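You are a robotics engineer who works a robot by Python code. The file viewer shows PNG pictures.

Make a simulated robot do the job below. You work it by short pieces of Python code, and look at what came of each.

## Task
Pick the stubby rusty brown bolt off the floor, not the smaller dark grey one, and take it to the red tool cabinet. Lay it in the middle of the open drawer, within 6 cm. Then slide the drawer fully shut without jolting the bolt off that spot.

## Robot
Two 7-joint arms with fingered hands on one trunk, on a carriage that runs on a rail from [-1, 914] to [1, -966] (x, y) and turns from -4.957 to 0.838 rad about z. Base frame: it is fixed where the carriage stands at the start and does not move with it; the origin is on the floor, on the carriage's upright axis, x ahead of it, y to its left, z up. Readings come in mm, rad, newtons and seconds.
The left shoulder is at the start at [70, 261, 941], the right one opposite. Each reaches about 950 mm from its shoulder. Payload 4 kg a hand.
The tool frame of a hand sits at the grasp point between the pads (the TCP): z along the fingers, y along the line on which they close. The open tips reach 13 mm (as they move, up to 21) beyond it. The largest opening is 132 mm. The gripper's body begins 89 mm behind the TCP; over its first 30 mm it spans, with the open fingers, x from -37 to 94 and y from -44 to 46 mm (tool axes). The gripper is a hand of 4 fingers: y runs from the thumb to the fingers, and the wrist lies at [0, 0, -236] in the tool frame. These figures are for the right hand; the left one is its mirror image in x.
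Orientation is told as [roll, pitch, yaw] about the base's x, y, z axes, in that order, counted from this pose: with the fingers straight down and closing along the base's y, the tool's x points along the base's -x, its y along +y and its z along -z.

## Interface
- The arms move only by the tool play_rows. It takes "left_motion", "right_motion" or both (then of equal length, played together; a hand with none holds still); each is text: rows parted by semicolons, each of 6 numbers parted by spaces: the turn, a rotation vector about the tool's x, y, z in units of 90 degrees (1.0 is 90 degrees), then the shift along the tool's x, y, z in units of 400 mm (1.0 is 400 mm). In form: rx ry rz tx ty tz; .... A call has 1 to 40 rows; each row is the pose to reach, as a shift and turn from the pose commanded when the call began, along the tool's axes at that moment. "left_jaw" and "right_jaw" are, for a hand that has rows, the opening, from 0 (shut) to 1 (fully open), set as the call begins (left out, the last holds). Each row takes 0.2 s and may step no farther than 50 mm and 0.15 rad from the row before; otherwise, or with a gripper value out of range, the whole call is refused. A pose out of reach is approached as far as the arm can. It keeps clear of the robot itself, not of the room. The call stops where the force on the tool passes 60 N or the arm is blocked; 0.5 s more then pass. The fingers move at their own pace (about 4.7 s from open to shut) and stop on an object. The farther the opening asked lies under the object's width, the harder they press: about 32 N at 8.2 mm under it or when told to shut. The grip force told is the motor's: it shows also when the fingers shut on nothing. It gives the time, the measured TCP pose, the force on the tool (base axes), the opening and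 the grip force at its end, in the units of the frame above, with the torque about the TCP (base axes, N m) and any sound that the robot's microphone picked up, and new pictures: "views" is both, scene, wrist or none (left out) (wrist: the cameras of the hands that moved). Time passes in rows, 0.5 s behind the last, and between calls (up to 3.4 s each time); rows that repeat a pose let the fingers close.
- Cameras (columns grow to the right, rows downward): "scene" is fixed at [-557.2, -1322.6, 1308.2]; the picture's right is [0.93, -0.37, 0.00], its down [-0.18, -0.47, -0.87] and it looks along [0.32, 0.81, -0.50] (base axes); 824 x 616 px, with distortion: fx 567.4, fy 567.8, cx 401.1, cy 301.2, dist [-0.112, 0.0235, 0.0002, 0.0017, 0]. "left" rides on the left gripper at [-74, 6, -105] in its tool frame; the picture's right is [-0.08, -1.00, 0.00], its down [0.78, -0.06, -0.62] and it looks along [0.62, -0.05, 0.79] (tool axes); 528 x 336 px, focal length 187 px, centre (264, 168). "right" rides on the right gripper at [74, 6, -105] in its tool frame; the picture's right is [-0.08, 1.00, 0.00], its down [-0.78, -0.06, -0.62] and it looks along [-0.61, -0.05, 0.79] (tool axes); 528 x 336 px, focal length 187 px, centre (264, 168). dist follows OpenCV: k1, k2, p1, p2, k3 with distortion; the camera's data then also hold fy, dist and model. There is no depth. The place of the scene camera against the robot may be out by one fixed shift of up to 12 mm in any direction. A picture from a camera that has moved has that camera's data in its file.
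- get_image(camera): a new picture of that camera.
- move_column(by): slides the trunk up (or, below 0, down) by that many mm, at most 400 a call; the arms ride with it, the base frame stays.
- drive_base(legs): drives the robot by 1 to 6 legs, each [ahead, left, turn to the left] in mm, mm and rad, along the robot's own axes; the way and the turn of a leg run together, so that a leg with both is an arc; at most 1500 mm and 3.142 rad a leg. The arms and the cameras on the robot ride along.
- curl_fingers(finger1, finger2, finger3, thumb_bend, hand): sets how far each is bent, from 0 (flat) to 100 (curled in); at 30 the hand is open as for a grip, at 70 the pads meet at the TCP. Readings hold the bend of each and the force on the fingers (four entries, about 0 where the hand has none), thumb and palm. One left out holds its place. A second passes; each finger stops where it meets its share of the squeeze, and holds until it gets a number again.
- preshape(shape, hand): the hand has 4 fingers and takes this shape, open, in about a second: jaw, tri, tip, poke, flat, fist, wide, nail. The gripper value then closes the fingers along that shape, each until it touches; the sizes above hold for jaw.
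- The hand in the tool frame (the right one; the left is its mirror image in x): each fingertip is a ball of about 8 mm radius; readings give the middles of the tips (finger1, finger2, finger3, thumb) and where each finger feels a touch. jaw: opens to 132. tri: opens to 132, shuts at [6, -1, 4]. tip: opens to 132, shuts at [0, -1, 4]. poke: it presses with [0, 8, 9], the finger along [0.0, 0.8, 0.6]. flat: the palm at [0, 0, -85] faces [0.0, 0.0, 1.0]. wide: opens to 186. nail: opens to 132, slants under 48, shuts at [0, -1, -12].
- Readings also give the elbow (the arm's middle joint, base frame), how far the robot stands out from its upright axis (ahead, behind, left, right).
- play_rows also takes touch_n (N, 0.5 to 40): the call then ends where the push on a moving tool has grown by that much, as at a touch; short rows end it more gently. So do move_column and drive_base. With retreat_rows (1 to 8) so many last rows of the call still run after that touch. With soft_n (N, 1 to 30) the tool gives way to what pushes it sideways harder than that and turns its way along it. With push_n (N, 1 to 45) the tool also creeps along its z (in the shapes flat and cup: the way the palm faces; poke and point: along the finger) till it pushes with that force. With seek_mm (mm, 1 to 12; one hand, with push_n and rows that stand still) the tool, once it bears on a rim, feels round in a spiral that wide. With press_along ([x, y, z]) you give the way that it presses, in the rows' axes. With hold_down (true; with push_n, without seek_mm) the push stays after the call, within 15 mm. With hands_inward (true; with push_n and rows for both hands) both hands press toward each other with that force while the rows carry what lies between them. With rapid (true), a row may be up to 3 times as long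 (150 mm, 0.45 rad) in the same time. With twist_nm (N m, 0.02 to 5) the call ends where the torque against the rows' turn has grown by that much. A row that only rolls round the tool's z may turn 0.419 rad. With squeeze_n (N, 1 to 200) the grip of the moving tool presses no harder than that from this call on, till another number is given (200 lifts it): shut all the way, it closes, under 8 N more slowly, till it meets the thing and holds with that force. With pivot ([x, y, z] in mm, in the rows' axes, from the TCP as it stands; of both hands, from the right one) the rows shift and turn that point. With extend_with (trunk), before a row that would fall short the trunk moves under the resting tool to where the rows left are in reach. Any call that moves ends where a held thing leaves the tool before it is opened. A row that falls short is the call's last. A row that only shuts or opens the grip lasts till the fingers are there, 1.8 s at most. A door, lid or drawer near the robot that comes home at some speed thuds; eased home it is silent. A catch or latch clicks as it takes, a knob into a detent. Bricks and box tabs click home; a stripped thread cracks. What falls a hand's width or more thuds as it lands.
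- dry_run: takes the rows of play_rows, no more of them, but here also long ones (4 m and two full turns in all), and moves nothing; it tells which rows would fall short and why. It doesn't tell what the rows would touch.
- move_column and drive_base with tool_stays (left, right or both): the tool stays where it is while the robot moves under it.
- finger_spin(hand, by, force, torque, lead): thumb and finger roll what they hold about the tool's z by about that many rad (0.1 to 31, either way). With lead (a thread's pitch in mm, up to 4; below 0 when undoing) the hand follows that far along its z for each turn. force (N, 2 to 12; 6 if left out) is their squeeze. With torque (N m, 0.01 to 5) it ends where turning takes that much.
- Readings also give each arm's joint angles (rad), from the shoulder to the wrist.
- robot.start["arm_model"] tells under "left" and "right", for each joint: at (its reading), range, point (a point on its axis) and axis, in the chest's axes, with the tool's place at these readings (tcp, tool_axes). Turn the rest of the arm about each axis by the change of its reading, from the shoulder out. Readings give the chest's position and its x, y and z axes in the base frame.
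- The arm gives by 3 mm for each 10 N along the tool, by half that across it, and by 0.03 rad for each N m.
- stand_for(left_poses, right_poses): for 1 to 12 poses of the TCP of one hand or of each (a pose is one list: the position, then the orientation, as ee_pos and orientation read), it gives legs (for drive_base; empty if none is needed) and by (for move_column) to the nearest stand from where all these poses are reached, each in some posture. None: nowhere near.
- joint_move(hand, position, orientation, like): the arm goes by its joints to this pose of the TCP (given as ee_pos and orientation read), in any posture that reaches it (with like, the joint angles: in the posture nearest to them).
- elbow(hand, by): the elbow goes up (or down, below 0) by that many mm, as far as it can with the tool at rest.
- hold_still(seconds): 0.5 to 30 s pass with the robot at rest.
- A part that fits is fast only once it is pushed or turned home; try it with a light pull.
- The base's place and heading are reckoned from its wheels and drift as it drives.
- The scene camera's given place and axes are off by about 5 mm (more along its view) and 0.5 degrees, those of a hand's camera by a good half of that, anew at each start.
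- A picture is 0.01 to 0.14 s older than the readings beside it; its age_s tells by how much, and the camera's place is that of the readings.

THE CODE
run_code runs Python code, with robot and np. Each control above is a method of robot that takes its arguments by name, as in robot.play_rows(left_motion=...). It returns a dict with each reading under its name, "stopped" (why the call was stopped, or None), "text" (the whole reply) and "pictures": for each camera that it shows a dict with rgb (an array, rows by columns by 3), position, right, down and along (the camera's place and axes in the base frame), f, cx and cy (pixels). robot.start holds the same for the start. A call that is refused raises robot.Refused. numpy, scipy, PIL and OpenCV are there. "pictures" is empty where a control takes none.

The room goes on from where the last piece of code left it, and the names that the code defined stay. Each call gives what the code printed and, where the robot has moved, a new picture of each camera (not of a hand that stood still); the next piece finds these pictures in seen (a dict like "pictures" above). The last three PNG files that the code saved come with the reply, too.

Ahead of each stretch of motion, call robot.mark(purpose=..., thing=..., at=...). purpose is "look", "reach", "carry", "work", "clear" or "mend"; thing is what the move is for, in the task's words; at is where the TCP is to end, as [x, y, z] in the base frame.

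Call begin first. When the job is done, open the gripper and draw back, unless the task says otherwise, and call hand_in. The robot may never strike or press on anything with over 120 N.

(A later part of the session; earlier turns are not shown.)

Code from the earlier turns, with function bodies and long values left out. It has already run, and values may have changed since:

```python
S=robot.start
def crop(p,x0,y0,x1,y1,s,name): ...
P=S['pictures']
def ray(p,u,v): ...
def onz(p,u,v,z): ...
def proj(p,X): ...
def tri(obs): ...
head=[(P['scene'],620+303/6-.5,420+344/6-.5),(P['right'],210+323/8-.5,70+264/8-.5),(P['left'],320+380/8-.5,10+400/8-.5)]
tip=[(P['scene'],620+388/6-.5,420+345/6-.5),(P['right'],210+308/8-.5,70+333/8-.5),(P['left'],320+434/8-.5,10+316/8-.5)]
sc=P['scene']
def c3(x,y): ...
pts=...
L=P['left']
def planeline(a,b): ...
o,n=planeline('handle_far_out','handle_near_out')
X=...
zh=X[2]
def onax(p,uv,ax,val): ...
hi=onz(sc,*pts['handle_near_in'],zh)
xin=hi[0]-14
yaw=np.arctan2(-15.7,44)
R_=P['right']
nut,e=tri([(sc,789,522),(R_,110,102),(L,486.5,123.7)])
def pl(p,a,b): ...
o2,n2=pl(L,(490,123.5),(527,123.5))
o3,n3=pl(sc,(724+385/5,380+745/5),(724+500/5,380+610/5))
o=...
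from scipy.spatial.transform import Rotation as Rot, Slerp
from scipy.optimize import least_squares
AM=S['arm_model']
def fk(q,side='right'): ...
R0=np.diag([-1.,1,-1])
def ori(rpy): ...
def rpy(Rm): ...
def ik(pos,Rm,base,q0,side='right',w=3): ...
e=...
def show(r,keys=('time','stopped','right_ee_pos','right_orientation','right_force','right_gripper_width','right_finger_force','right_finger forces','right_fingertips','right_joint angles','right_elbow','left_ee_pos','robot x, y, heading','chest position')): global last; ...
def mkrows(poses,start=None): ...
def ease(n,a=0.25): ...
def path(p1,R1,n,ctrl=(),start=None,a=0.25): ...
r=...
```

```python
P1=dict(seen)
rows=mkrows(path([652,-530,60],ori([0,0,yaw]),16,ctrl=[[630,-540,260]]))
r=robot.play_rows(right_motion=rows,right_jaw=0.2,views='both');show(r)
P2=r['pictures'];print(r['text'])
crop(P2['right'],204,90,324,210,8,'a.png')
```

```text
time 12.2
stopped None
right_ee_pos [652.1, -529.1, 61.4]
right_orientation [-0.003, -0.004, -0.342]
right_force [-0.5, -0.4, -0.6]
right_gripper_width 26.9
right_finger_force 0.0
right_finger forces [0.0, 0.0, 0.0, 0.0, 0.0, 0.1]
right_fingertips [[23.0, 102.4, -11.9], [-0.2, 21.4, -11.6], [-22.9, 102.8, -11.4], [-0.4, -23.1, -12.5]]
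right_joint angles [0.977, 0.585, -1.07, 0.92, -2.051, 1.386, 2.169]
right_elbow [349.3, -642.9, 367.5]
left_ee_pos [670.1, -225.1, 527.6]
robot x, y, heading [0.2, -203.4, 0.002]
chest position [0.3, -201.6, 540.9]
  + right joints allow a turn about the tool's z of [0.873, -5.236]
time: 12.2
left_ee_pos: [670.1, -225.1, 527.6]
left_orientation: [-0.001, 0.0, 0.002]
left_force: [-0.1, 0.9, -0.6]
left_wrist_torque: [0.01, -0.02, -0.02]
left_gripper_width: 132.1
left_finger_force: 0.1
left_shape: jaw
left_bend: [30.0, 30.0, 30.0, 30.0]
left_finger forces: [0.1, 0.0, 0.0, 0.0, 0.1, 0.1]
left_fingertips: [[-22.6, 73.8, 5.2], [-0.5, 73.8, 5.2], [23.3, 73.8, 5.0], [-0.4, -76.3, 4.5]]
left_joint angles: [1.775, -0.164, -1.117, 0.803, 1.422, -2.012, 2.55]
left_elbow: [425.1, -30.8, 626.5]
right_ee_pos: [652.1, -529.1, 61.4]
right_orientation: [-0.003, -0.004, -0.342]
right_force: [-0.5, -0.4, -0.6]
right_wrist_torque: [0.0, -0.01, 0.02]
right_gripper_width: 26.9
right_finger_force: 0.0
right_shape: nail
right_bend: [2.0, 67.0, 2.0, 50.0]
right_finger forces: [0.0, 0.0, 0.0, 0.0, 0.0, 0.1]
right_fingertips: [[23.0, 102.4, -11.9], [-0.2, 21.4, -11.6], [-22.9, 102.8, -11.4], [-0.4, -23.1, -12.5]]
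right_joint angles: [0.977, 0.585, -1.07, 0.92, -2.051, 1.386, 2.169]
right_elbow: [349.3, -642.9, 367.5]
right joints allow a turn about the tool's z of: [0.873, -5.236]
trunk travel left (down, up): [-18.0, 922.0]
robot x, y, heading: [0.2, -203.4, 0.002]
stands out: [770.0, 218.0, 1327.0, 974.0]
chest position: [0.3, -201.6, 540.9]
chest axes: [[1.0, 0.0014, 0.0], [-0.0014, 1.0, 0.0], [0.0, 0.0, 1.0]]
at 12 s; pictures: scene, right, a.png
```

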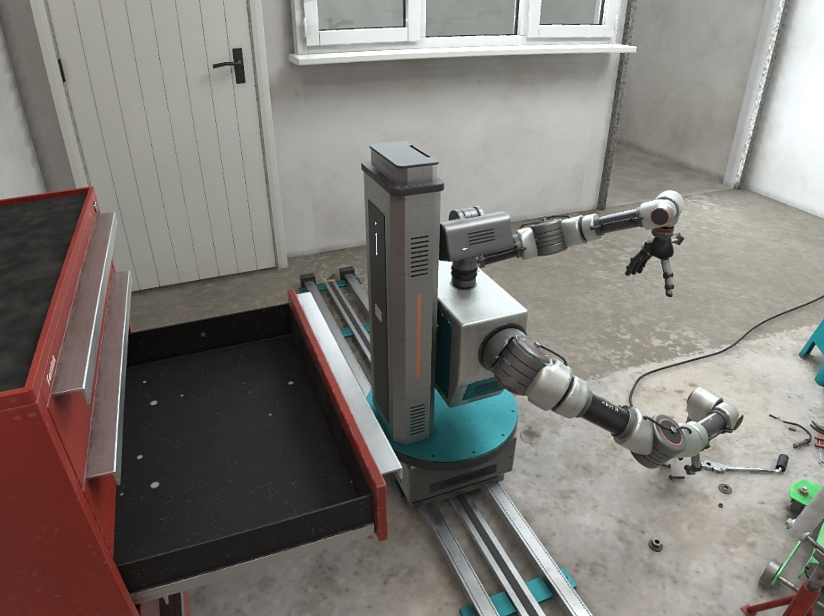

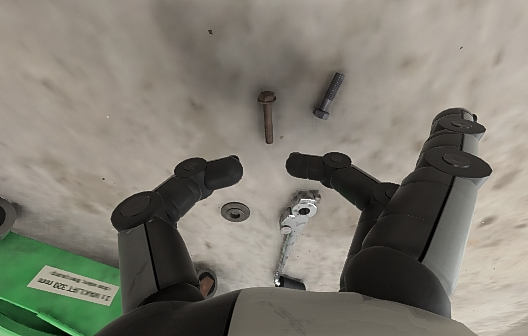

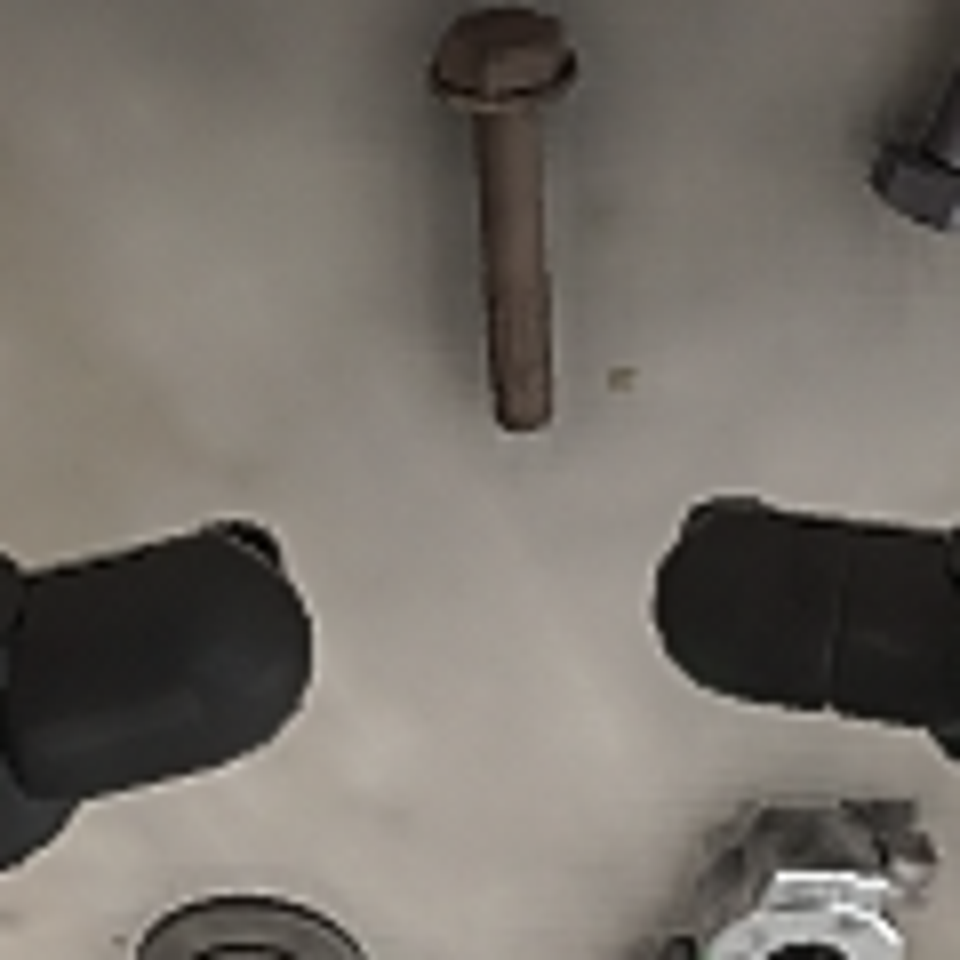

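```python
W=P2['right']
def c8(x,y): return (204+x/8-.5,90+y/8-.5)
hd=onz(W,*c8(503,15),7);nk=onz(W,*c8(508,112),6.5);tp=onz(W,*c8(523,428),3.5)
print(hd,nk,tp,np.linalg.norm(tp-hd),np.arctan2(*(tp-nk)[[1,0]]))
print('shank',np.linalg.norm(onz(W,*c8(479,200),6)-onz(W,*c8(544,200),6)),'flange',np.linalg.norm(onz(W,*c8(430,80),7)-onz(W,*c8(578,68),7)))
Rt=ori(last['right_orientation']);p=np.array(last['right_ee_pos'])
for t in last['right_fingertips']: print((proj(W,p+Rt@np.array(t))+.5-[204,90])*8)
for X in (hd,nk,tp,onz(W,321,114,5),onz(W,339,73,4)): print(Rt.T@(X-p))
print(tri([(W,*c8(503,50))]+head[1:]),tri([(W,*c8(523,428))]+tip[1:]))
```

```text
[ 627.505 -517.121    7.   ] [ 636.962 -520.675    6.5  ] [ 674.943 -535.131    3.5  ] 50.86245011008996 -0.36367594058814773
shank 7.19761154421436 flange 15.486168673411251
[2022.31   259.433]
[768.898 612.038]
[1722.686  762.274]
[204.729 655.95 ]
[27.406  3.2   54.281]
[17.306  3.024 54.822]
[-23.311   2.153  57.988]
[ 3.727 50.241 56.235]
[35.978 60.904 57.074]
(array([ 633.846, -522.832,    1.096]), [3.8, 2.3, 1.7]) (array([ 678.505, -538.938,   -2.856]), [2.4, 1.6, 0.8])
at 12 s; pictures: none, as the robot has not moved
```

```python
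g=p+Rt@np.array([6.5,3.5,55]);g[2]=4;print(g)
Rg=ori([0,0,-0.36])
robot.mark(purpose='reach',thing='rusty brown bolt',at=[float(x) for x in g])
r=robot.play_rows(right_motion=mkrows(path(g,Rg,7,ctrl=[[g[0],g[1],35]],a=0.4)),right_jaw=0.145,views='wrist');show(r)
crop(r['pictures']['right'],204,100,324,220,8,'a.png')
```

```text
[ 647.302 -523.852    4.   ]
time 13.8
stopped None
right_ee_pos [647.3, -524.4, 2.6]
right_orientation [0.008, 0.005, -0.358]
right_force [-0.3, 0.4, 0.2]
right_gripper_width 19.6
right_finger_force 0.0
right_finger forces [0.0, 0.6, 0.0, 0.1, 0.1, 0.0]
right_fingertips [[23.2, 102.7, -12.2], [0.2, 17.4, -11.2], [-22.8, 102.7, -11.6], [0.1, -20.5, -12.8]]
right_joint angles [0.922, 0.517, -1.068, 0.775, -2.058, 1.278, 2.121]
right_elbow [349.0, -624.2, 348.2]
left_ee_pos [670.1, -225.0, 527.7]
robot x, y, heading [0.2, -203.4, 0.002]
chest position [0.2, -201.6, 540.9]
  + right_touch [None, [-0.6, 42.2, -9.9], None, None]
  + right joints allow a turn about the tool's z of [0.873, -5.061]
at 14 s; pictures: scene, right, a.png
```

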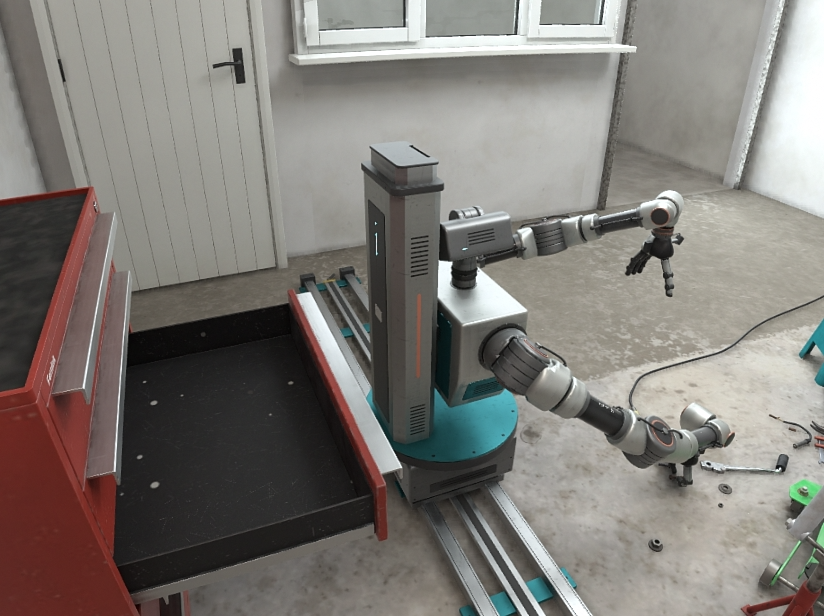

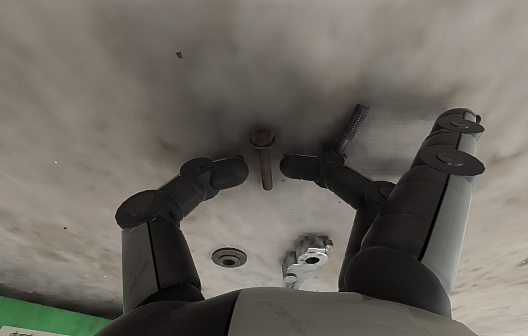

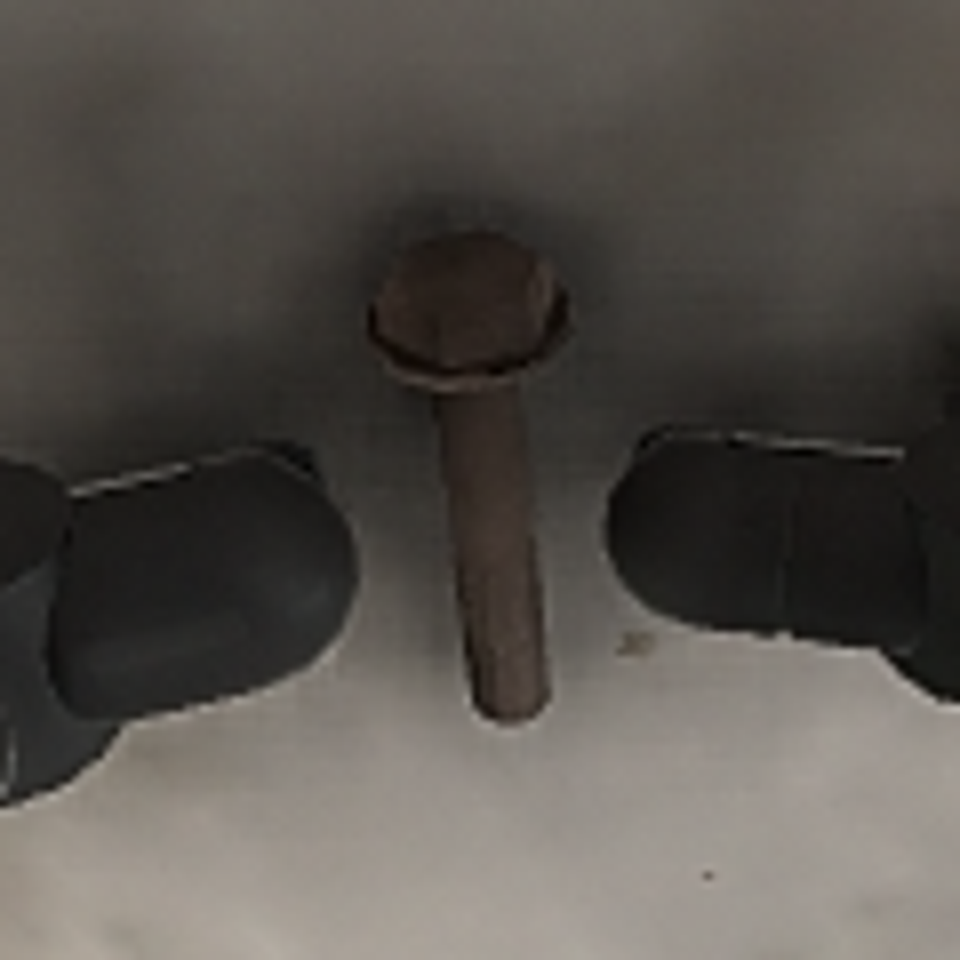

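```python
W3=r['pictures']['right']
def br(p,g=0.6): return (255*(p['rgb']/255.)**g).astype(np.uint8)
crop(br(W),295,60,365,130,12,'a.png');crop(br(W3),270,95,390,215,8,'b.png')
R3=ori(last['right_orientation']);p3=np.array(last['right_ee_pos'])
for uv in [(312.5,112),(315,116),(322,118.5),(327,119),(329,115),(339,72)]:
    print(uv,R3.T@(onz(W,*uv,6)-p3),R3.T@(onz(W,*uv,11)-p3))
print(R3.T@(onz(W3,362,105,4)-p3))
for a,b in [(c8(503,15),(204+470/8-.5,100+238/8-.5)),(c8(523,428),(204+512/8-.5,100+722/8-.5)),(c8(508,112),(204+470/8-.5,100+392/8-.5)),(c8(622,378),(204+636/8-.5,100+643/8-.5))]:
    X,e=tri([(W,*a),(W3,*b)]);print(X,e,R3.T@(X-p3))
```

```text
(312.5, 112) [ 0.904 39.357 -3.081] [ 3.002 38.201 -8.08 ]
(315, 116) [-2.934 41.937 -3.079] [-0.716 40.7   -8.078]
(322, 118.5) [-5.686 48.454 -3.041] [-3.381 47.012 -8.041]
(327, 119) [-6.44  52.998 -3.008] [-4.112 51.415 -8.01 ]
(329, 115) [-2.759 54.219 -2.98 ] [-0.546 52.597 -7.982]
(339, 72) [31.753 56.63  -2.788] [32.883 54.932 -7.796]
[32.431 58.491 -0.77 ]
[ 631.68  -518.299   -7.627] [0.5, 0.5] [16.716  0.159 10.313]
[ 675.58  -534.752    2.841] [0.6, 0.6] [-30.112   0.217  -0.389]
[ 636.198 -520.148    9.165] [0.2, 0.2] [11.921  0.145 -6.505]
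[ 678.62  -522.047   -5.71 ] [0.6, 0.6] [-28.551  13.112   8.272]
at 14 s; pictures: a.png, b.png
```

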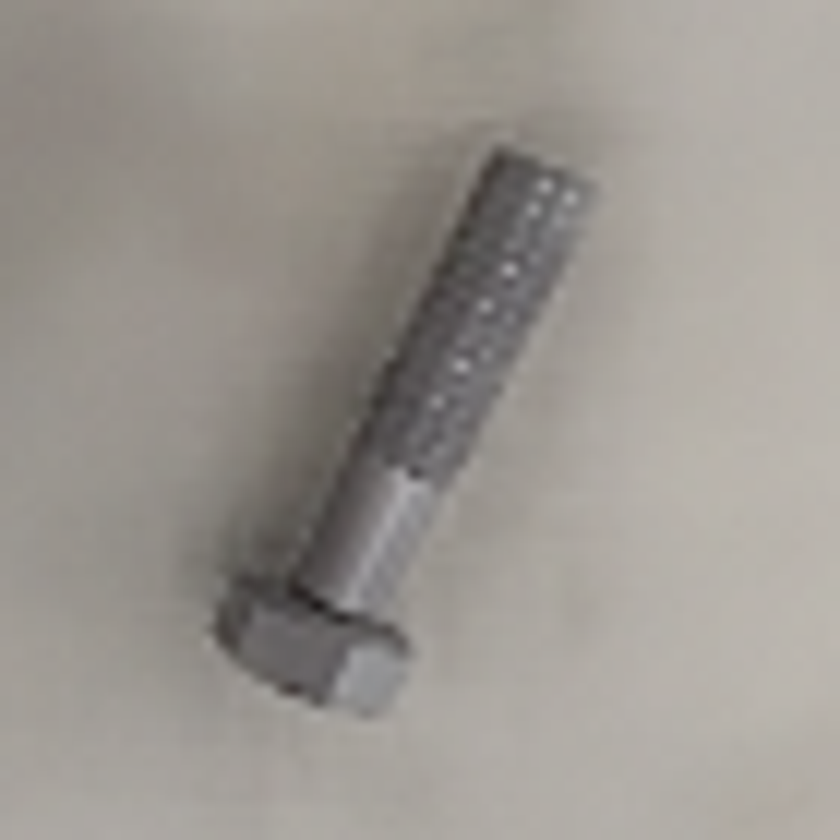

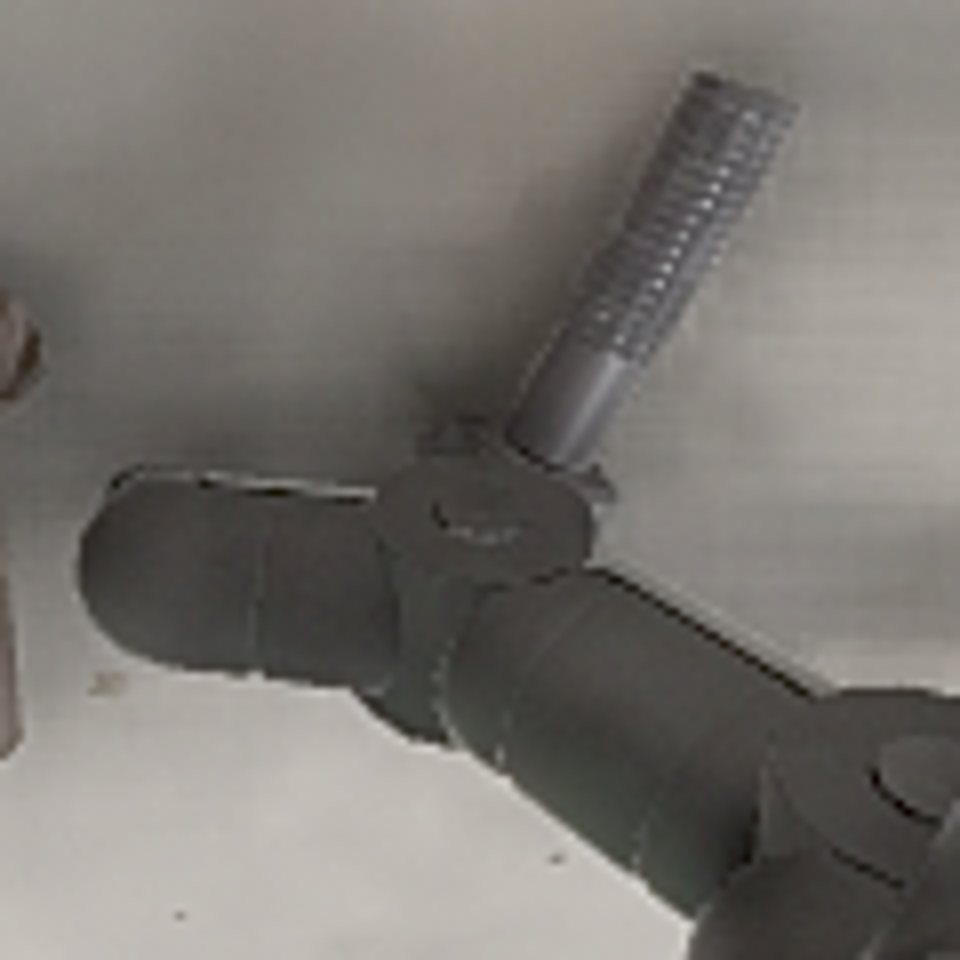

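```python
g2=p3+R3@np.array([-3,1,0]);g2[2]=3
robot.mark(purpose='reach',thing='rusty brown bolt',at=[float(g2[0]),float(g2[1]),0])
ps=[]
for s,z in [(0.05,5.5),(0.4,6),(0.85,5),(1,3)]:
    q_=p3+(g2-p3)*s;q_[2]=z;ps.append((q_,ori([0,0,-0.36-0.24*s])))
r=robot.play_rows(right_motion=mkrows(ps,start=(g,Rg)));show(r)
Z='0 0 0 0 0 0'
r=robot.play_rows(right_motion='; '.join([Z]*5),push_n=3,views='wrist');show(r);print(r['text'][:200])
crop(br(r['pictures']['right']),204,80,384,220,6,'a.png')
```

```text
time 15.1
stopped None
right_ee_pos [651.5, -525.0, 1.7]
right_orientation [-0.002, 0.005, -0.602]
right_force [-0.3, 0.7, -0.2]
right_gripper_width 19.6
right_finger_force 0.0
right_finger forces [0.1, 0.1, 0.0, 0.0, 0.0, 0.0]
right_fingertips [[23.2, 102.7, -12.2], [0.2, 17.4, -11.2], [-22.8, 102.7, -11.6], [0.1, -20.5, -12.8]]
right_joint angles [0.925, 0.497, -1.052, 0.744, -2.075, 1.281, 2.347]
right_elbow [350.7, -618.6, 349.0]
left_ee_pos [670.1, -225.0, 527.6]
robot x, y, heading [0.2, -203.4, 0.002]
chest position [0.3, -201.6, 540.9]
  + right joints allow a turn about the tool's z of [0.698, -5.411]
time 16.3
stopped None
right_ee_pos [652.2, -524.6, -2.8]
right_orientation [0.001, 0.005, -0.601]
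right_force [-0.9, 0.6, 0.6]
right_gripper_width 19.7
right_finger_force 0.0
right_finger forces [0.0, 0.4, 0.0, 0.0, 0.0, 0.0]
right_fingertips [[23.2, 102.7, -12.2], [0.2, 17.4, -11.2], [-22.8, 102.7, -11.6], [0.1, -20.5, -12.8]]
right_joint angles [0.922, 0.489, -1.052, 0.724, -2.077, 1.271, 2.337]
right_elbow [352.2, -614.6, 344.2]
left_ee_pos [670.1, -225.0, 527.7]
robot x, y, heading [0.2, -203.4, 0.002]
chest position [0.2, -201.6, 540.9]
  + left_mean force [0.18, 0.11, 0.0]
  + right_mean force [0.12, -0.15, 0.08]
  + right_touch [None, [-0.1, 17.1, -2.6], None, None]
  + right joints allow a turn about the tool's z of [0.698, -5.236]
time: 16.3
left_ee_pos: [670.1, -225.0, 527.7]
left_orientation: [-0.001, 0.0, 0.002]
left_force: [0.1, -0.4, 0.3]
left_mean force: [0.18, 0.11, 0.0]
left_wrist_torque: [0.03, 0.0, 0.02]
left_gripper_
at 16 s; pictures: scene, right, a.png
```

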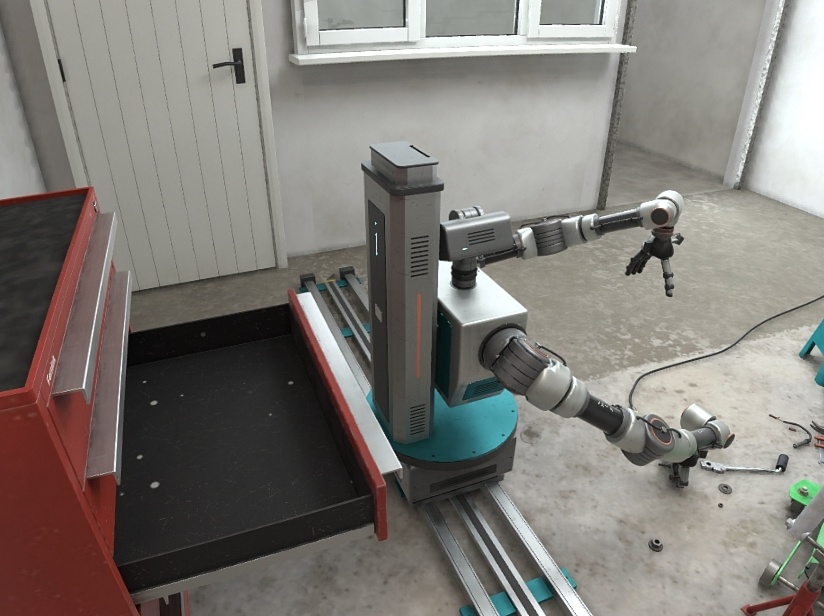

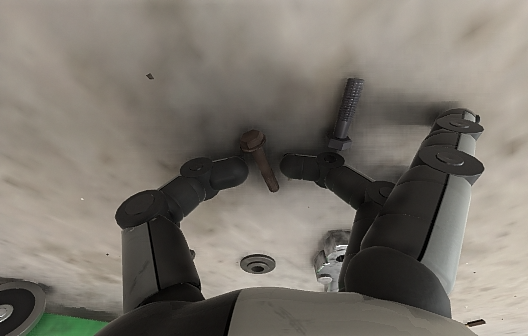

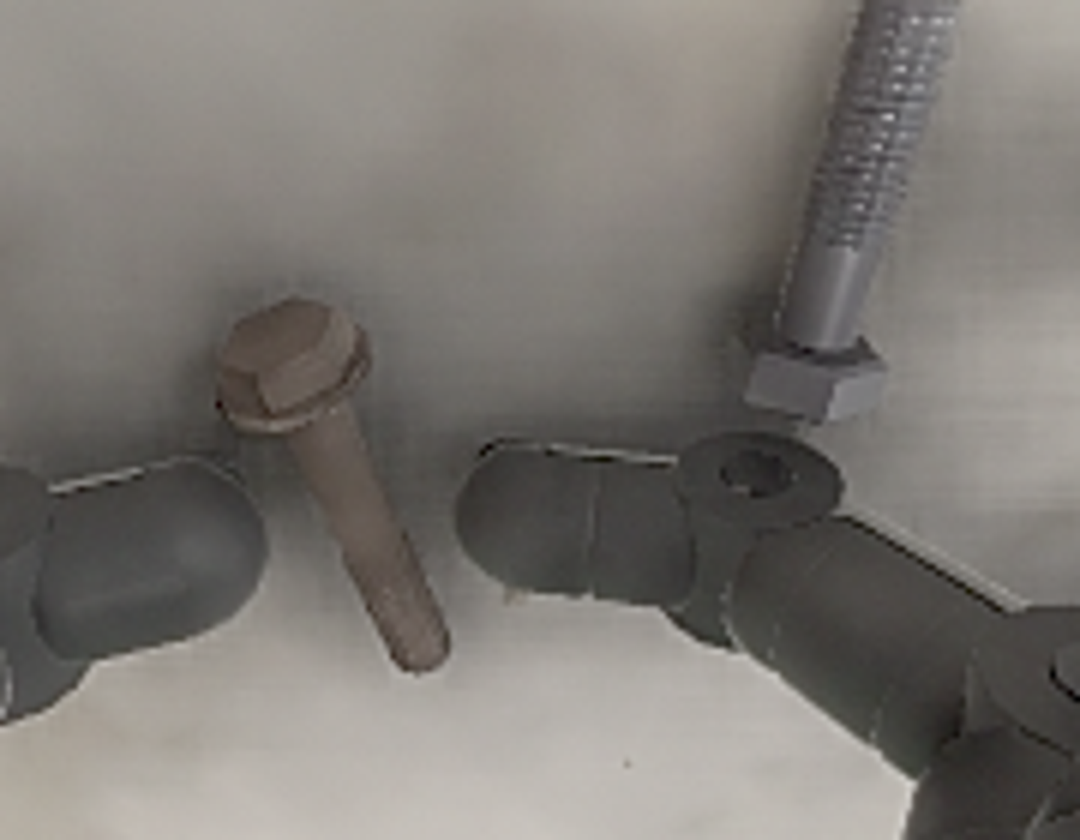

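```python
r=robot.play_rows(right_motion='; '.join([Z]*4),push_n=3);show(r)
r=robot.play_rows(right_motion='; '.join([Z]*4),right_jaw=0,squeeze_n=5,push_n=3,views='wrist');show(r)
crop(br(r['pictures']['right']),204,80,384,220,6,'a.png')
```

```text
time 17.5
stopped None
right_ee_pos [652.2, -524.9, -2.6]
right_orientation [-0.001, 0.005, -0.601]
right_force [-1.1, -0.3, 4.5]
right_gripper_width 19.5
right_finger_force 0.1
right_finger forces [0.0, 1.4, 0.0, 0.0, 2.8, 0.0]
right_fingertips [[23.2, 102.7, -12.2], [0.2, 17.4, -11.2], [-22.8, 102.7, -11.6], [0.3, -19.5, -12.2]]
right_joint angles [0.923, 0.489, -1.052, 0.724, -2.077, 1.271, 2.337]
right_elbow [350.8, -615.0, 347.8]
left_ee_pos [670.0, -224.9, 527.8]
robot x, y, heading [0.2, -203.4, 0.002]
chest position [0.1, -201.5, 540.9]
  + left_mean force [0.11, -0.11, -0.18]
  + right_mean force [-0.97, -0.2, 3.52]
  + right_touch [None, [-1.1, 16.3, -2.6], None, [-1.7, -18.9, -2.2]]
  + right joints allow a turn about the tool's z of [0.698, -5.236]
time 19.6
stopped None
right_ee_pos [654.2, -523.7, -1.5]
right_orientation [0.018, 0.001, -0.6]
right_force [1.2, 2.2, 4.1]
right_gripper_width 2.7
right_finger_force 4.7
right_finger forces [2.0, 3.3, 2.0, 0.0, 3.2, 0.0]
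right_fingertips [[23.3, 95.5, -5.4], [0.2, 6.6, -11.1], [-22.6, 95.6, -6.7], [-0.4, -11.7, -13.0]]
right_joint angles [0.916, 0.499, -1.045, 0.742, -2.07, 1.258, 2.337]
right_elbow [346.5, -618.6, 346.2]
left_ee_pos [669.9, -224.9, 527.8]
robot x, y, heading [0.2, -203.4, 0.002]
chest position [0.1, -201.5, 540.9]
  + left_mean force [0.05, -0.07, -0.11]
  + right_mean force [0.86, 1.72, 3.25]
  + right_touch [[22.3, 95.5, -0.6], [0.5, 0.7, -10.3], [-23.6, 96.7, 1.1], [1.3, -5.0, -11.0]]
  + right joints allow a turn about the tool's z of [0.698, -5.236]
at 20 s; pictures: scene, right, a.png
```

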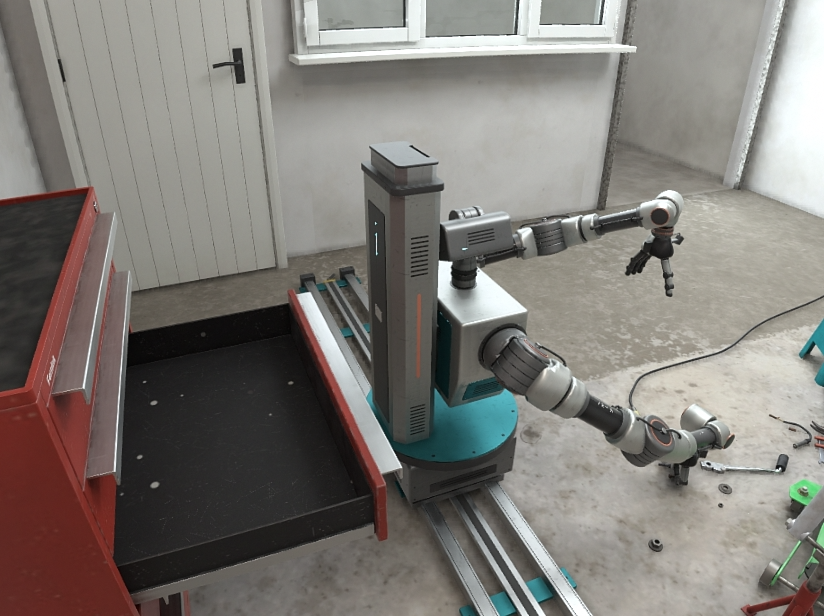

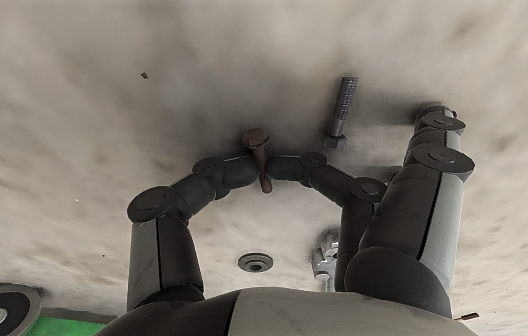

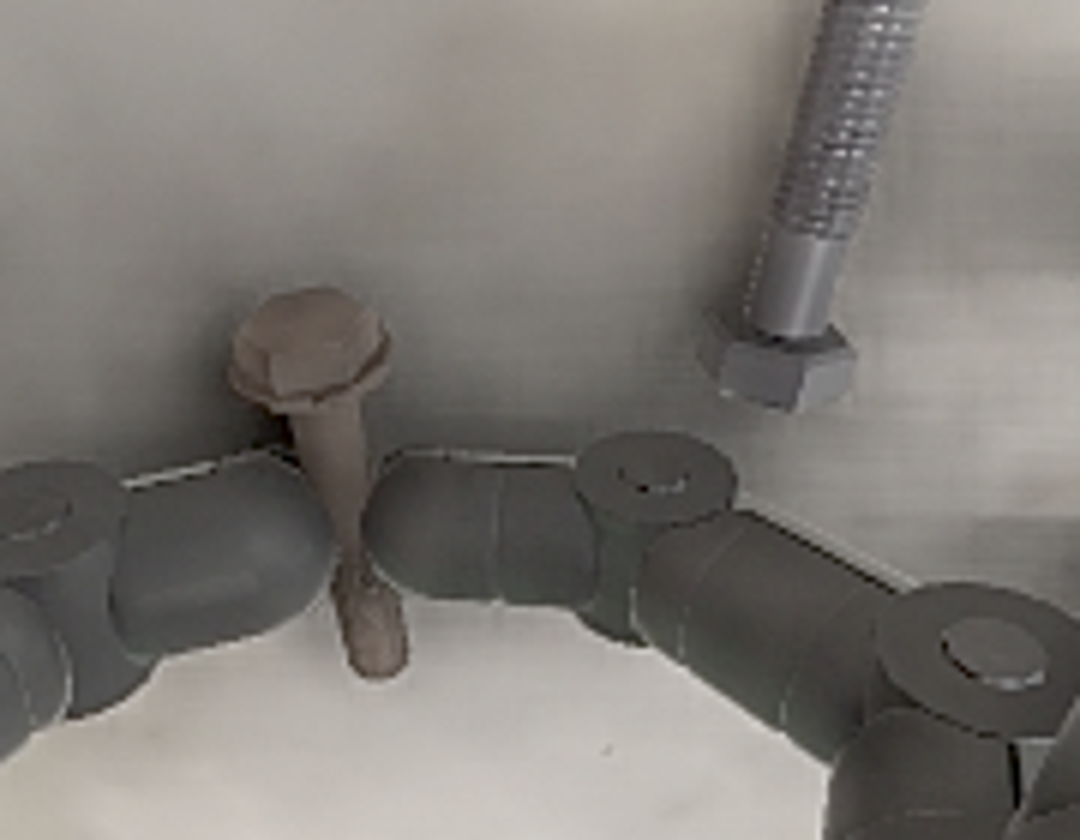

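```python
robot.mark(purpose='carry',thing='rusty brown bolt',at=[-570,-470,560])
p=np.array(last['right_ee_pos']);Rn=ori(last['right_orientation'])
r=robot.play_rows(right_motion=mkrows([(p+[0,0,8*i],Rn) for i in range(1,7)]),views='wrist');show(r)
crop(br(r['pictures']['right']),204,80,384,220,6,'a.png')
```

```text
time 21.2
stopped None
right_ee_pos [652.7, -524.5, 43.5]
right_orientation [0.003, 0.003, -0.602]
right_force [0.3, 0.2, 0.9]
right_gripper_width 1.9
right_finger_force 5.1
right_finger forces [0.0, 3.7, 0.1, 0.0, 3.6, 0.1]
right_fingertips [[22.1, 83.5, 0.7], [0.2, 6.6, -11.1], [-22.8, 82.9, 1.9], [-0.4, -11.7, -13.0]]
right_joint angles [0.956, 0.557, -1.056, 0.878, -2.061, 1.361, 2.41]
right_elbow [353.2, -640.1, 361.7]
left_ee_pos [670.1, -225.0, 527.6]
robot x, y, heading [0.2, -203.4, 0.002]
chest position [0.3, -201.6, 540.9]
  + right_touch [None, [0.6, 0.5, -9.9], None, [0.6, -5.2, -10.0]]
  + right joints allow a turn about the tool's z of [0.524, -5.411]
at 21 s; pictures: scene, right, a.png
```

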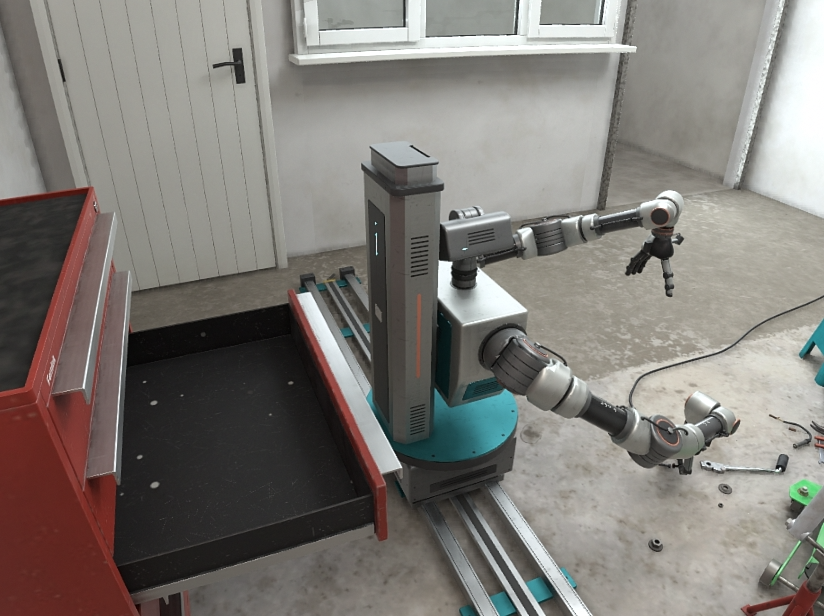

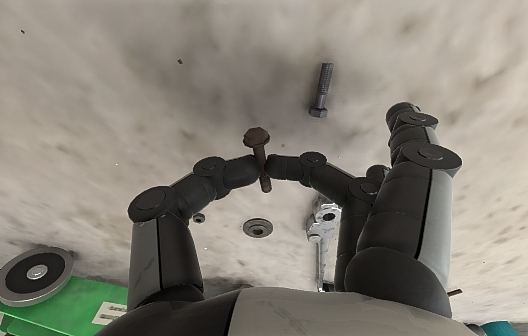

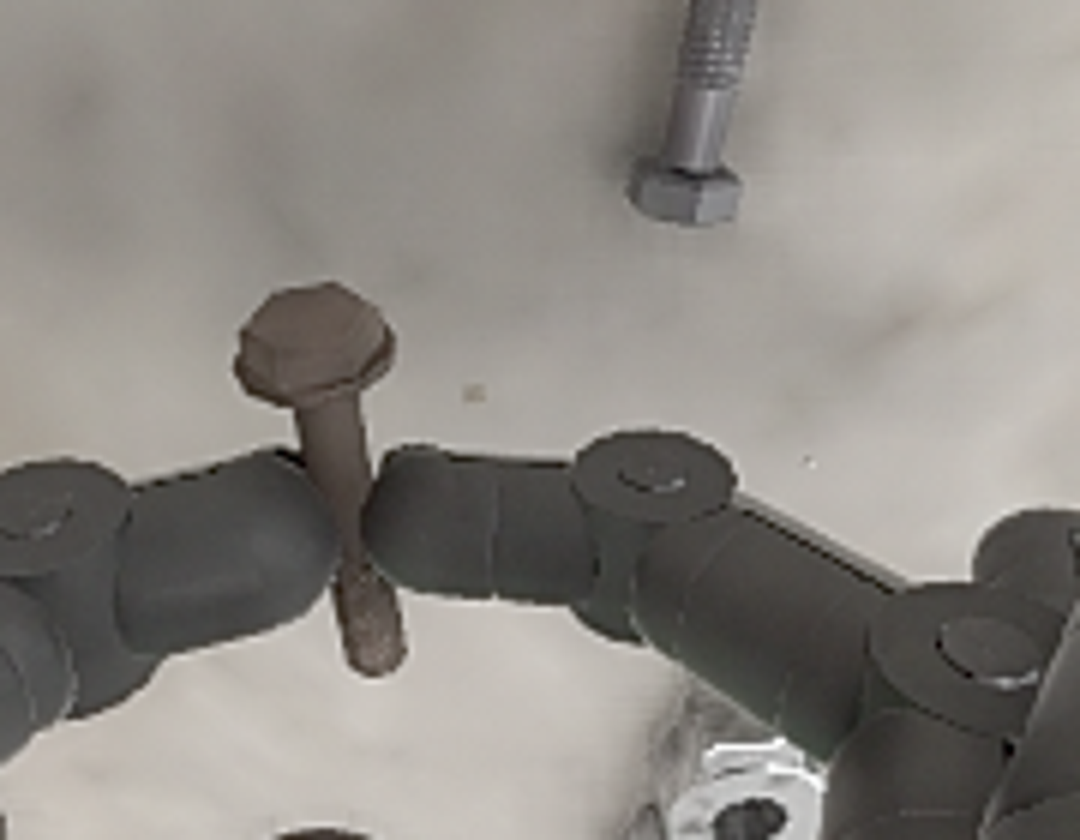

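```python
def Rpush(th,yw=-np.pi): return Rot.from_euler('y',th).as_matrix()@ori([0,0,yw])
print(Rpush(0.8)[:,2])
for base in [(-203,-2.1,1200),(-203,-2.25,1241),(-203,-2.25,1180),(-203,-2.4,1241)]:
    print(base)
    y,h,zc=base;Rb=Rot.from_euler('z',h).as_matrix();c=np.array([0,y,zc])
    q=np.array(last['right_joint angles']);pp,RR,_=fk(q);cur=(Rb@pp+c,Rb@RR);print(' tcp as is',cur[0],'left',Rb@np.array([670,-24,-13])+c)
    for name,tp_,tR in [('hover',[-575,-470,740],ori([0,0,-np.pi+.1])),('place',[-580,-470,565],ori([0,0,-np.pi+.1])),('up',[-480,-470,740],Rpush(.2)),('pre',[-290,-470,650],Rpush(.8)),('end',[-690,-470,650],Rpush(.8))]:
        for a,b in path(tp_,tR,6,start=cur): q,e,el,wr=ik(a,b,base,q)
        cur=(np.array(tp_,float),tR);print('  ',name,q,e,el.round(),wr.round())
```

```text
[-0.717  0.    -0.697]
(-203, -2.1, 1200)
 tcp as is [-606.894 -602.568  702.621] left [-358.964 -769.234 1187.   ]
   hover [ 0.766  0.936 -1.01   1.52  -2.01   1.427  2.997] 0.0 [-597. -144. 1037.] [-575. -470.  976.]
   place [ 0.626  0.71  -1.058  1.052 -2.098  1.099  2.798] 0.0 [-548. -182.  966.] [-580. -470.  801.]
   up [ 0.256  0.483 -0.321  1.91  -2.777  1.938  3.002] 0.0 [-460. -147.  884.] [-433. -470.  972.]
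   pre [ 0.337  0.432 -0.754  1.851 -2.862  1.859  3.002] 210.1 [-447. -181.  880.] [-309. -486.  905.]
   end [ 0.518  0.754 -0.736  1.374 -2.862  1.332  3.002] 66.9 [-549. -150.  963.] [-576. -468.  855.]
(-203, -2.25, 1241)
 tcp as is [-659.79  -507.388  743.621] left [-439.55  -709.233 1228.   ]
   hover [ 0.83   0.678 -1.072  1.3   -2.104  1.411  2.883] 0.0 [-561. -144. 1045.] [-575. -470.  976.]
   place [ 0.713  0.409 -1.069  0.679 -2.156  1.038  2.592] 0.0 [-495. -205.  984.] [-580. -470.  801.]
   up [ 0.402  0.402 -0.564  1.697 -2.789  1.794  3.002] 0.0 [-449. -137.  930.] [-433. -470.  972.]
   pre [ 0.489  0.283 -0.996  1.563 -2.862  1.715  3.002] 206.4 [-426. -189.  927.] [-297. -499.  896.]
   end [ 0.736  0.517 -1.013  1.032 -2.862  1.171  3.002] 67.1 [-522. -178. 1002.] [-577. -473.  851.]
(-203, -2.25, 1180)
 tcp as is [-659.79  -507.388  682.621] left [-439.55  -709.233 1167.   ]
   hover [ 0.894  0.726 -1.05   1.413 -2.057  1.525  2.93 ] 0.0 [-575. -139. 1006.] [-575. -470.  976.]
   place [ 0.742  0.534 -1.089  0.959 -2.153  1.181  2.729] 0.0 [-525. -174.  943.] [-580. -470.  801.]
   up [ 0.452  0.402 -0.519  1.809 -2.753  1.956  3.002] 0.0 [-461. -149.  878.] [-433. -470.  972.]
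   pre [ 0.516  0.307 -0.958  1.761 -2.862  1.905  3.002] 199.1 [-438. -190.  873.] [-290. -491.  902.]
   end [ 0.733  0.606 -0.96   1.278 -2.862  1.346  3.002] 58.4 [-539. -151.  954.] [-568. -469.  849.]
(-203, -2.4, 1241)
 tcp as is [-697.869 -405.372  743.621] left [-510.265 -637.863 1228.   ]
   hover [ 0.913  0.458 -1.117  1.127 -2.148  1.429  2.787] 0.0 [-531. -146. 1040.] [-575. -470.  976.]
   place [ 0.822  0.129 -1.056  0.323 -2.189  0.988  2.395] 0.0 [-451. -234.  998.] [-580. -470.  801.]
   up [ 0.562  0.3   -0.762  1.545 -2.751  1.74   3.002] 0.0 [-445. -135.  946.] [-433. -470.  972.]
   pre [ 0.606  0.121 -1.172  1.396 -2.862  1.681  3.002] 195.5 [-403. -196.  941.] [-280. -505.  890.]
   end [ 0.878  0.264 -1.185  0.751 -2.862  1.07   3.002] 57.2 [-489. -203. 1015.] [-569. -479.  841.]
at 21 s; pictures: none, as the robot has not moved
```

```python
def ik3(pos,Rm,base,q0,q3):
    y,h,zc=base;Rb=Rot.from_euler('z',h).as_matrix();c=np.array([0,y,zc])
    pl_=Rb.T@(np.array(pos)-c);Rl=Rb.T@Rm
    def f(q):
        p,R,_=fk(q);return np.r_[p-pl_,300*Rot.from_matrix(R.T@Rl).as_rotvec(),100*(q[2]-q3)]
    s=least_squares(f,q0,method='lm');p,R,pp=fk(s.x)
    return s.x,round(float(np.linalg.norm(s.fun[:6])),1),Rb@pp[3]+c,Rb@pp[5]+c
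for base,th,yw in [((-203,-2.25,1180),.45,-2.2),((-450,-2.7,1100),.6,-np.pi),((-600,-2.9,1100),.6,-np.pi),((-680,-np.pi,1100),.6,-np.pi),((-680,-2.7,941),.7,-np.pi),((-800,-2.6,941),.7,-np.pi)]:
    print(base,th,yw)
    y,h,zc=base;Rb=Rot.from_euler('z',h).as_matrix();c=np.array([0,y,zc])
    q=np.array(last['right_joint angles']);pp,RR,_=fk(q);cur=(Rb@pp+c,Rb@RR);print(' tcp as is',cur[0].round(),'left',(Rb@np.array([670,-24,-13])+c).round(),'shoulder',(Rb@np.array([70,-261,0])+c).round())
    for name,tp_,tR in [('hover',[-575,-470,740],ori([0,0,-np.pi+.1])),('place',[-580,-470,565],ori([0,0,-np.pi+.1])),('up',[-450,-470,720],Rpush(.1,yw)),('pre',[-300,-470,650],Rpush(.2,yw)),('mid',[-500,-470,650],Rpush(th*.7,yw)),('end',[-690,-470,650],Rpush(th,yw))]:
        for a,b in path(tp_,tR,4,start=cur): q,e,el,wr=ik3(a,b,base,q,-1.0)
        cur=(np.array(tp_,float),tR);print('  ',name,q.round(2),e,el.round(),wr.round())
```

```text
(-203, -2.25, 1180) 0.45 -2.2
 tcp as is [-660. -507.  683.] left [-440. -709. 1167.] shoulder [-247.  -94. 1180.]
   hover [ 0.87  0.72 -1.    1.42 -2.09  1.55  2.92] 0.0 [-571. -138.  999.] [-575. -470.  976.]
   place [ 0.7   0.52 -1.    0.97 -2.21  1.21  2.71] 0.0 [-518. -171.  935.] [-580. -470.  801.]
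   up [ 0.72  0.59 -1.    1.72 -2.33  1.69  2.4 ] 0.0 [-534. -154.  948.] [-426. -470.  955.]
   pre [ 0.44  0.28 -1.    1.77 -2.81  1.83  2.52] 0.0 [-416. -177.  857.] [-253. -470.  882.]
   mid [ 0.63  0.55 -1.    1.6  -2.64  1.6   2.34] 0.0 [-512. -149.  922.] [-427. -470.  875.]
   end [ 0.78  0.62 -1.    1.21 -2.62  1.31  2.07] 0.0 [-548. -154.  966.] [-587. -470.  863.]
(-450, -2.7, 1100) 0.6 -3.141592653589793
 tcp as is [-727. -437.  603.] left [-616. -715. 1087.] shoulder [-175. -244. 1100.]
   hover [ 0.94  0.72 -1.    1.67 -2.02  1.73  2.7 ] 0.0 [-498. -149.  938.] [-575. -470.  976.]
   place [ 0.7   0.6  -1.    1.38 -2.24  1.44  2.53] 0.0 [-456. -167.  865.] [-580. -470.  801.]
   up [ 0.76  0.68 -1.    2.08 -2.22  1.84  3.13] 0.0 [-468. -146.  890.] [-426. -470.  955.]
   pre [ 0.29  0.46 -1.    2.33 -2.82  2.04  3.17] 0.0 [-339. -163.  774.] [-253. -470.  882.]
   mid [ 0.58  0.66 -1.    2.06 -2.72  1.74  3.04] 0.0 [-430. -136.  849.] [-404. -470.  866.]
   end [ 0.76  0.67 -1.    1.64 -2.74  1.4   2.83] 0.0 [-468. -149.  888.] [-557. -470.  845.]
(-600, -2.9, 1100) 0.6 -3.141592653589793
 tcp as is [-709. -443.  603.] left [-656. -737. 1087.] shoulder [-130. -363. 1100.]
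   hover [ 0.94  0.8  -1.    1.68 -1.99  1.69  2.44] 0.0 [-418. -178.  949.] [-575. -470.  976.]
   place [ 0.7   0.67 -1.    1.38 -2.2   1.4   2.28] 0.0 [-386. -209.  874.] [-580. -470.  801.]
   up [ 0.75  0.89 -1.    2.14 -2.14  1.7   2.86] 0.0 [-376. -142.  925.] [-426. -470.  955.]
   pre [ 0.27  0.82 -1.    2.47 -2.67  1.79  3.04] 0.0 [-278. -138.  841.] [-253. -470.  882.]
   mid [ 0.56  0.87 -1.    2.12 -2.62  1.52  2.85] 0.0 [-343. -141.  888.] [-404. -470.  866.]
   end [ 0.75  0.76 -1.    1.63 -2.65  1.22  2.62] 0.0 [-391. -184.  900.] [-557. -470.  845.]
(-680, -3.141592653589793, 1100) 0.6 -3.141592653589793
 tcp as is [-651. -358.  603.] left [-670. -656. 1087.] shoulder [ -70. -419. 1100.]
   hover [ 1.    0.61 -1.    1.49 -2.06  1.73  2.18] 0.0 [-349. -229.  940.] [-575. -470.  976.]
   place [ 0.78  0.48 -1.    1.18 -2.25  1.42  2.01] 0.0 [-323. -269.  869.] [-580. -470.  801.]
   up [ 0.8   0.79 -1.    2.   -2.14  1.69  2.57] 0.0 [-283. -172.  917.] [-426. -470.  955.]
   pre [ 0.37  0.9  -1.    2.39 -2.55  1.64  2.77] 0.0 [-177. -144.  870.] [-253. -470.  882.]
   mid [ 0.62  0.79 -1.    1.98 -2.56  1.41  2.57] 0.0 [-248. -174.  881.] [-404. -470.  866.]
   end [ 0.82  0.58 -1.    1.43 -2.59  1.11  2.34] 0.0 [-319. -237.  889.] [-557. -470.  845.]
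(-680, -2.7, 941) 0.7 -3.141592653589793
 tcp as is [-727. -667.  444.] left [-616. -945.  928.] shoulder [-175. -474.  941.]
   hover [ 1.16  1.39 -1.    1.92 -1.58  1.75  2.42] 0.0 [-413. -186.  919.] [-575. -470.  976.]
   place [ 0.75  1.32 -1.    1.83 -1.81  1.39  2.39] 0.0 [-410. -192.  867.] [-580. -470.  801.]
   up [ 1.07  1.6  -1.    2.4  -1.61  1.57  2.82] 0.0 [-354. -146.  948.] [-426. -470.  955.]
   pre [ 0.68  1.48 -1.    2.92 -2.09  1.63  3.42] 0.0 [-379. -163.  904.] [-253. -470.  882.]
   mid [ 0.78  1.59 -1.    2.52 -2.23  1.37  3.05] 0.0 [-358. -148.  939.] [-389. -470.  859.]
   end [ 0.85  1.42 -1.    2.06 -2.37  1.19  2.79] 0.0 [-396. -176.  900.] [-538. -470.  831.]
(-800, -2.6, 941) 0.7 -3.141592653589793
 tcp as is [-724. -860.  444.] left [ -586. -1125.   928.] shoulder [-195. -612.  941.]
   hover [ 0.87  1.94 -1.    1.9  -1.38  1.4   2.03] 0.0 [-315. -269. 1026.] [-575. -470.  976.]
   place [ 0.36  1.8  -1.    1.81 -1.48  0.92  2.07] 0.0 [-381. -294. 1000.] [-580. -470.  801.]
   up [ 0.4   2.47 -1.11  2.36 -1.24  0.64  2.1 ] 6.6 [-245. -347. 1199.] [-430. -478.  956.]
   pre [-1.    2.47 -1.    3.01 -3.83  1.23  4.6 ] 0.0 [-531. -519. 1075.] [-253. -470.  882.]
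   mid [ 0.19  2.28 -1.    2.5  -2.57  0.54  3.44] 0.0 [-328. -342. 1162.] [-389. -470.  859.]
   end [ 0.51  1.91 -1.    2.02 -2.28  0.63  2.86] 0.0 [-350. -286. 1037.] [-538. -470.  831.]
at 21 s; pictures: none, as the robot has not moved
```

```python
H=-2.35;ZC=1170
Rb=Rot.from_euler('z',H).as_matrix()
loc=Rb.T@(np.array([-570,-470,785])-[0,-203,ZC]);tgt=loc+[0,-203,541];print(tgt)
rows=mkrows(path(tgt,ori([0,0,-0.66]),8,ctrl=[[645,-515,130]],a=0.4))
d=robot.dry_run(right_motion=rows)['text'];print(d)
if 'every row' in d:
    r=robot.play_rows(right_motion=rows);show(r)
    K=('time','stopped','right_ee_pos','right_finger forces','right_fingertips','right_elbow')
    if not r['stopped']: r=robot.move_column(by=400);show(r,K)
    if not r['stopped']: r=robot.move_column(by=230);show(r)
```

```text
[ 590.51  -420.915  156.   ]
every row is in reach
right fingertips at the last pose, as now bent (base frame): [[622.0, -341.0, 155.0], [594.0, -415.0, 167.0], [658.0, -369.0, 154.0], [582.0, -430.0, 169.0]]
time 23.2
stopped None
right_ee_pos [587.8, -421.0, 156.5]
right_orientation [-0.003, -0.005, -0.654]
right_force [0.0, 0.8, 0.2]
right_gripper_width 1.9
right_finger_force 4.8
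right_finger forces [0.0, 3.8, 0.0, 0.0, 3.5, 0.1]
right_fingertips [[22.1, 83.5, 0.7], [0.2, 6.6, -11.1], [-22.8, 82.9, 1.9], [-0.4, -11.7, -13.0]]
right_joint angles [1.016, 0.607, -1.07, 1.407, -2.046, 1.644, 2.894]
right_elbow [351.3, -652.8, 385.0]
left_ee_pos [670.1, -225.1, 527.6]
robot x, y, heading [0.2, -203.4, 0.002]
chest position [0.3, -201.6, 540.9]
  + right_touch [None, [0.3, 0.5, -9.1], None, [0.9, -5.2, -9.4]]
  + right joints allow a turn about the tool's z of [0.175, -5.934]
time 28.7
stopped None
right_ee_pos [589.1, -420.4, 556.9]
right_finger forces [0.0, 3.3, 0.0, 0.1, 2.9, 0.0]
right_fingertips [[22.7, 81.5, 1.5], [0.3, 7.6, -12.0], [-23.8, 81.8, 2.8], [-0.4, -11.7, -13.0]]
right_elbow [352.7, -651.2, 785.3]
  + right_touch [None, [-0.5, 1.2, -6.7], None, [1.6, -5.1, -8.1]]
time 32.1
stopped None
right_ee_pos [590.3, -419.9, 784.6]
right_orientation [-0.003, -0.003, -0.654]
right_force [-0.9, -0.4, 0.6]
right_gripper_width 1.7
right_finger_force 5.1
right_finger forces [0.0, 3.3, 0.0, 0.1, 2.9, 0.1]
right_fingertips [[22.7, 81.5, 1.5], [0.3, 7.6, -12.0], [-23.8, 81.8, 2.8], [-0.4, -11.7, -13.0]]
right_joint angles [1.011, 0.606, -1.065, 1.405, -2.049, 1.646, 2.89]
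right_elbow [352.1, -651.8, 1012.0]
left_ee_pos [669.4, -224.8, 1157.4]
robot x, y, heading [0.2, -203.4, 0.002]
chest position [0.1, -201.4, 1170.4]
  + right_touch [None, [-0.3, 1.0, -5.9], None, [0.7, -4.9, -8.1]]
at 32 s; pictures: scene, right, left
```

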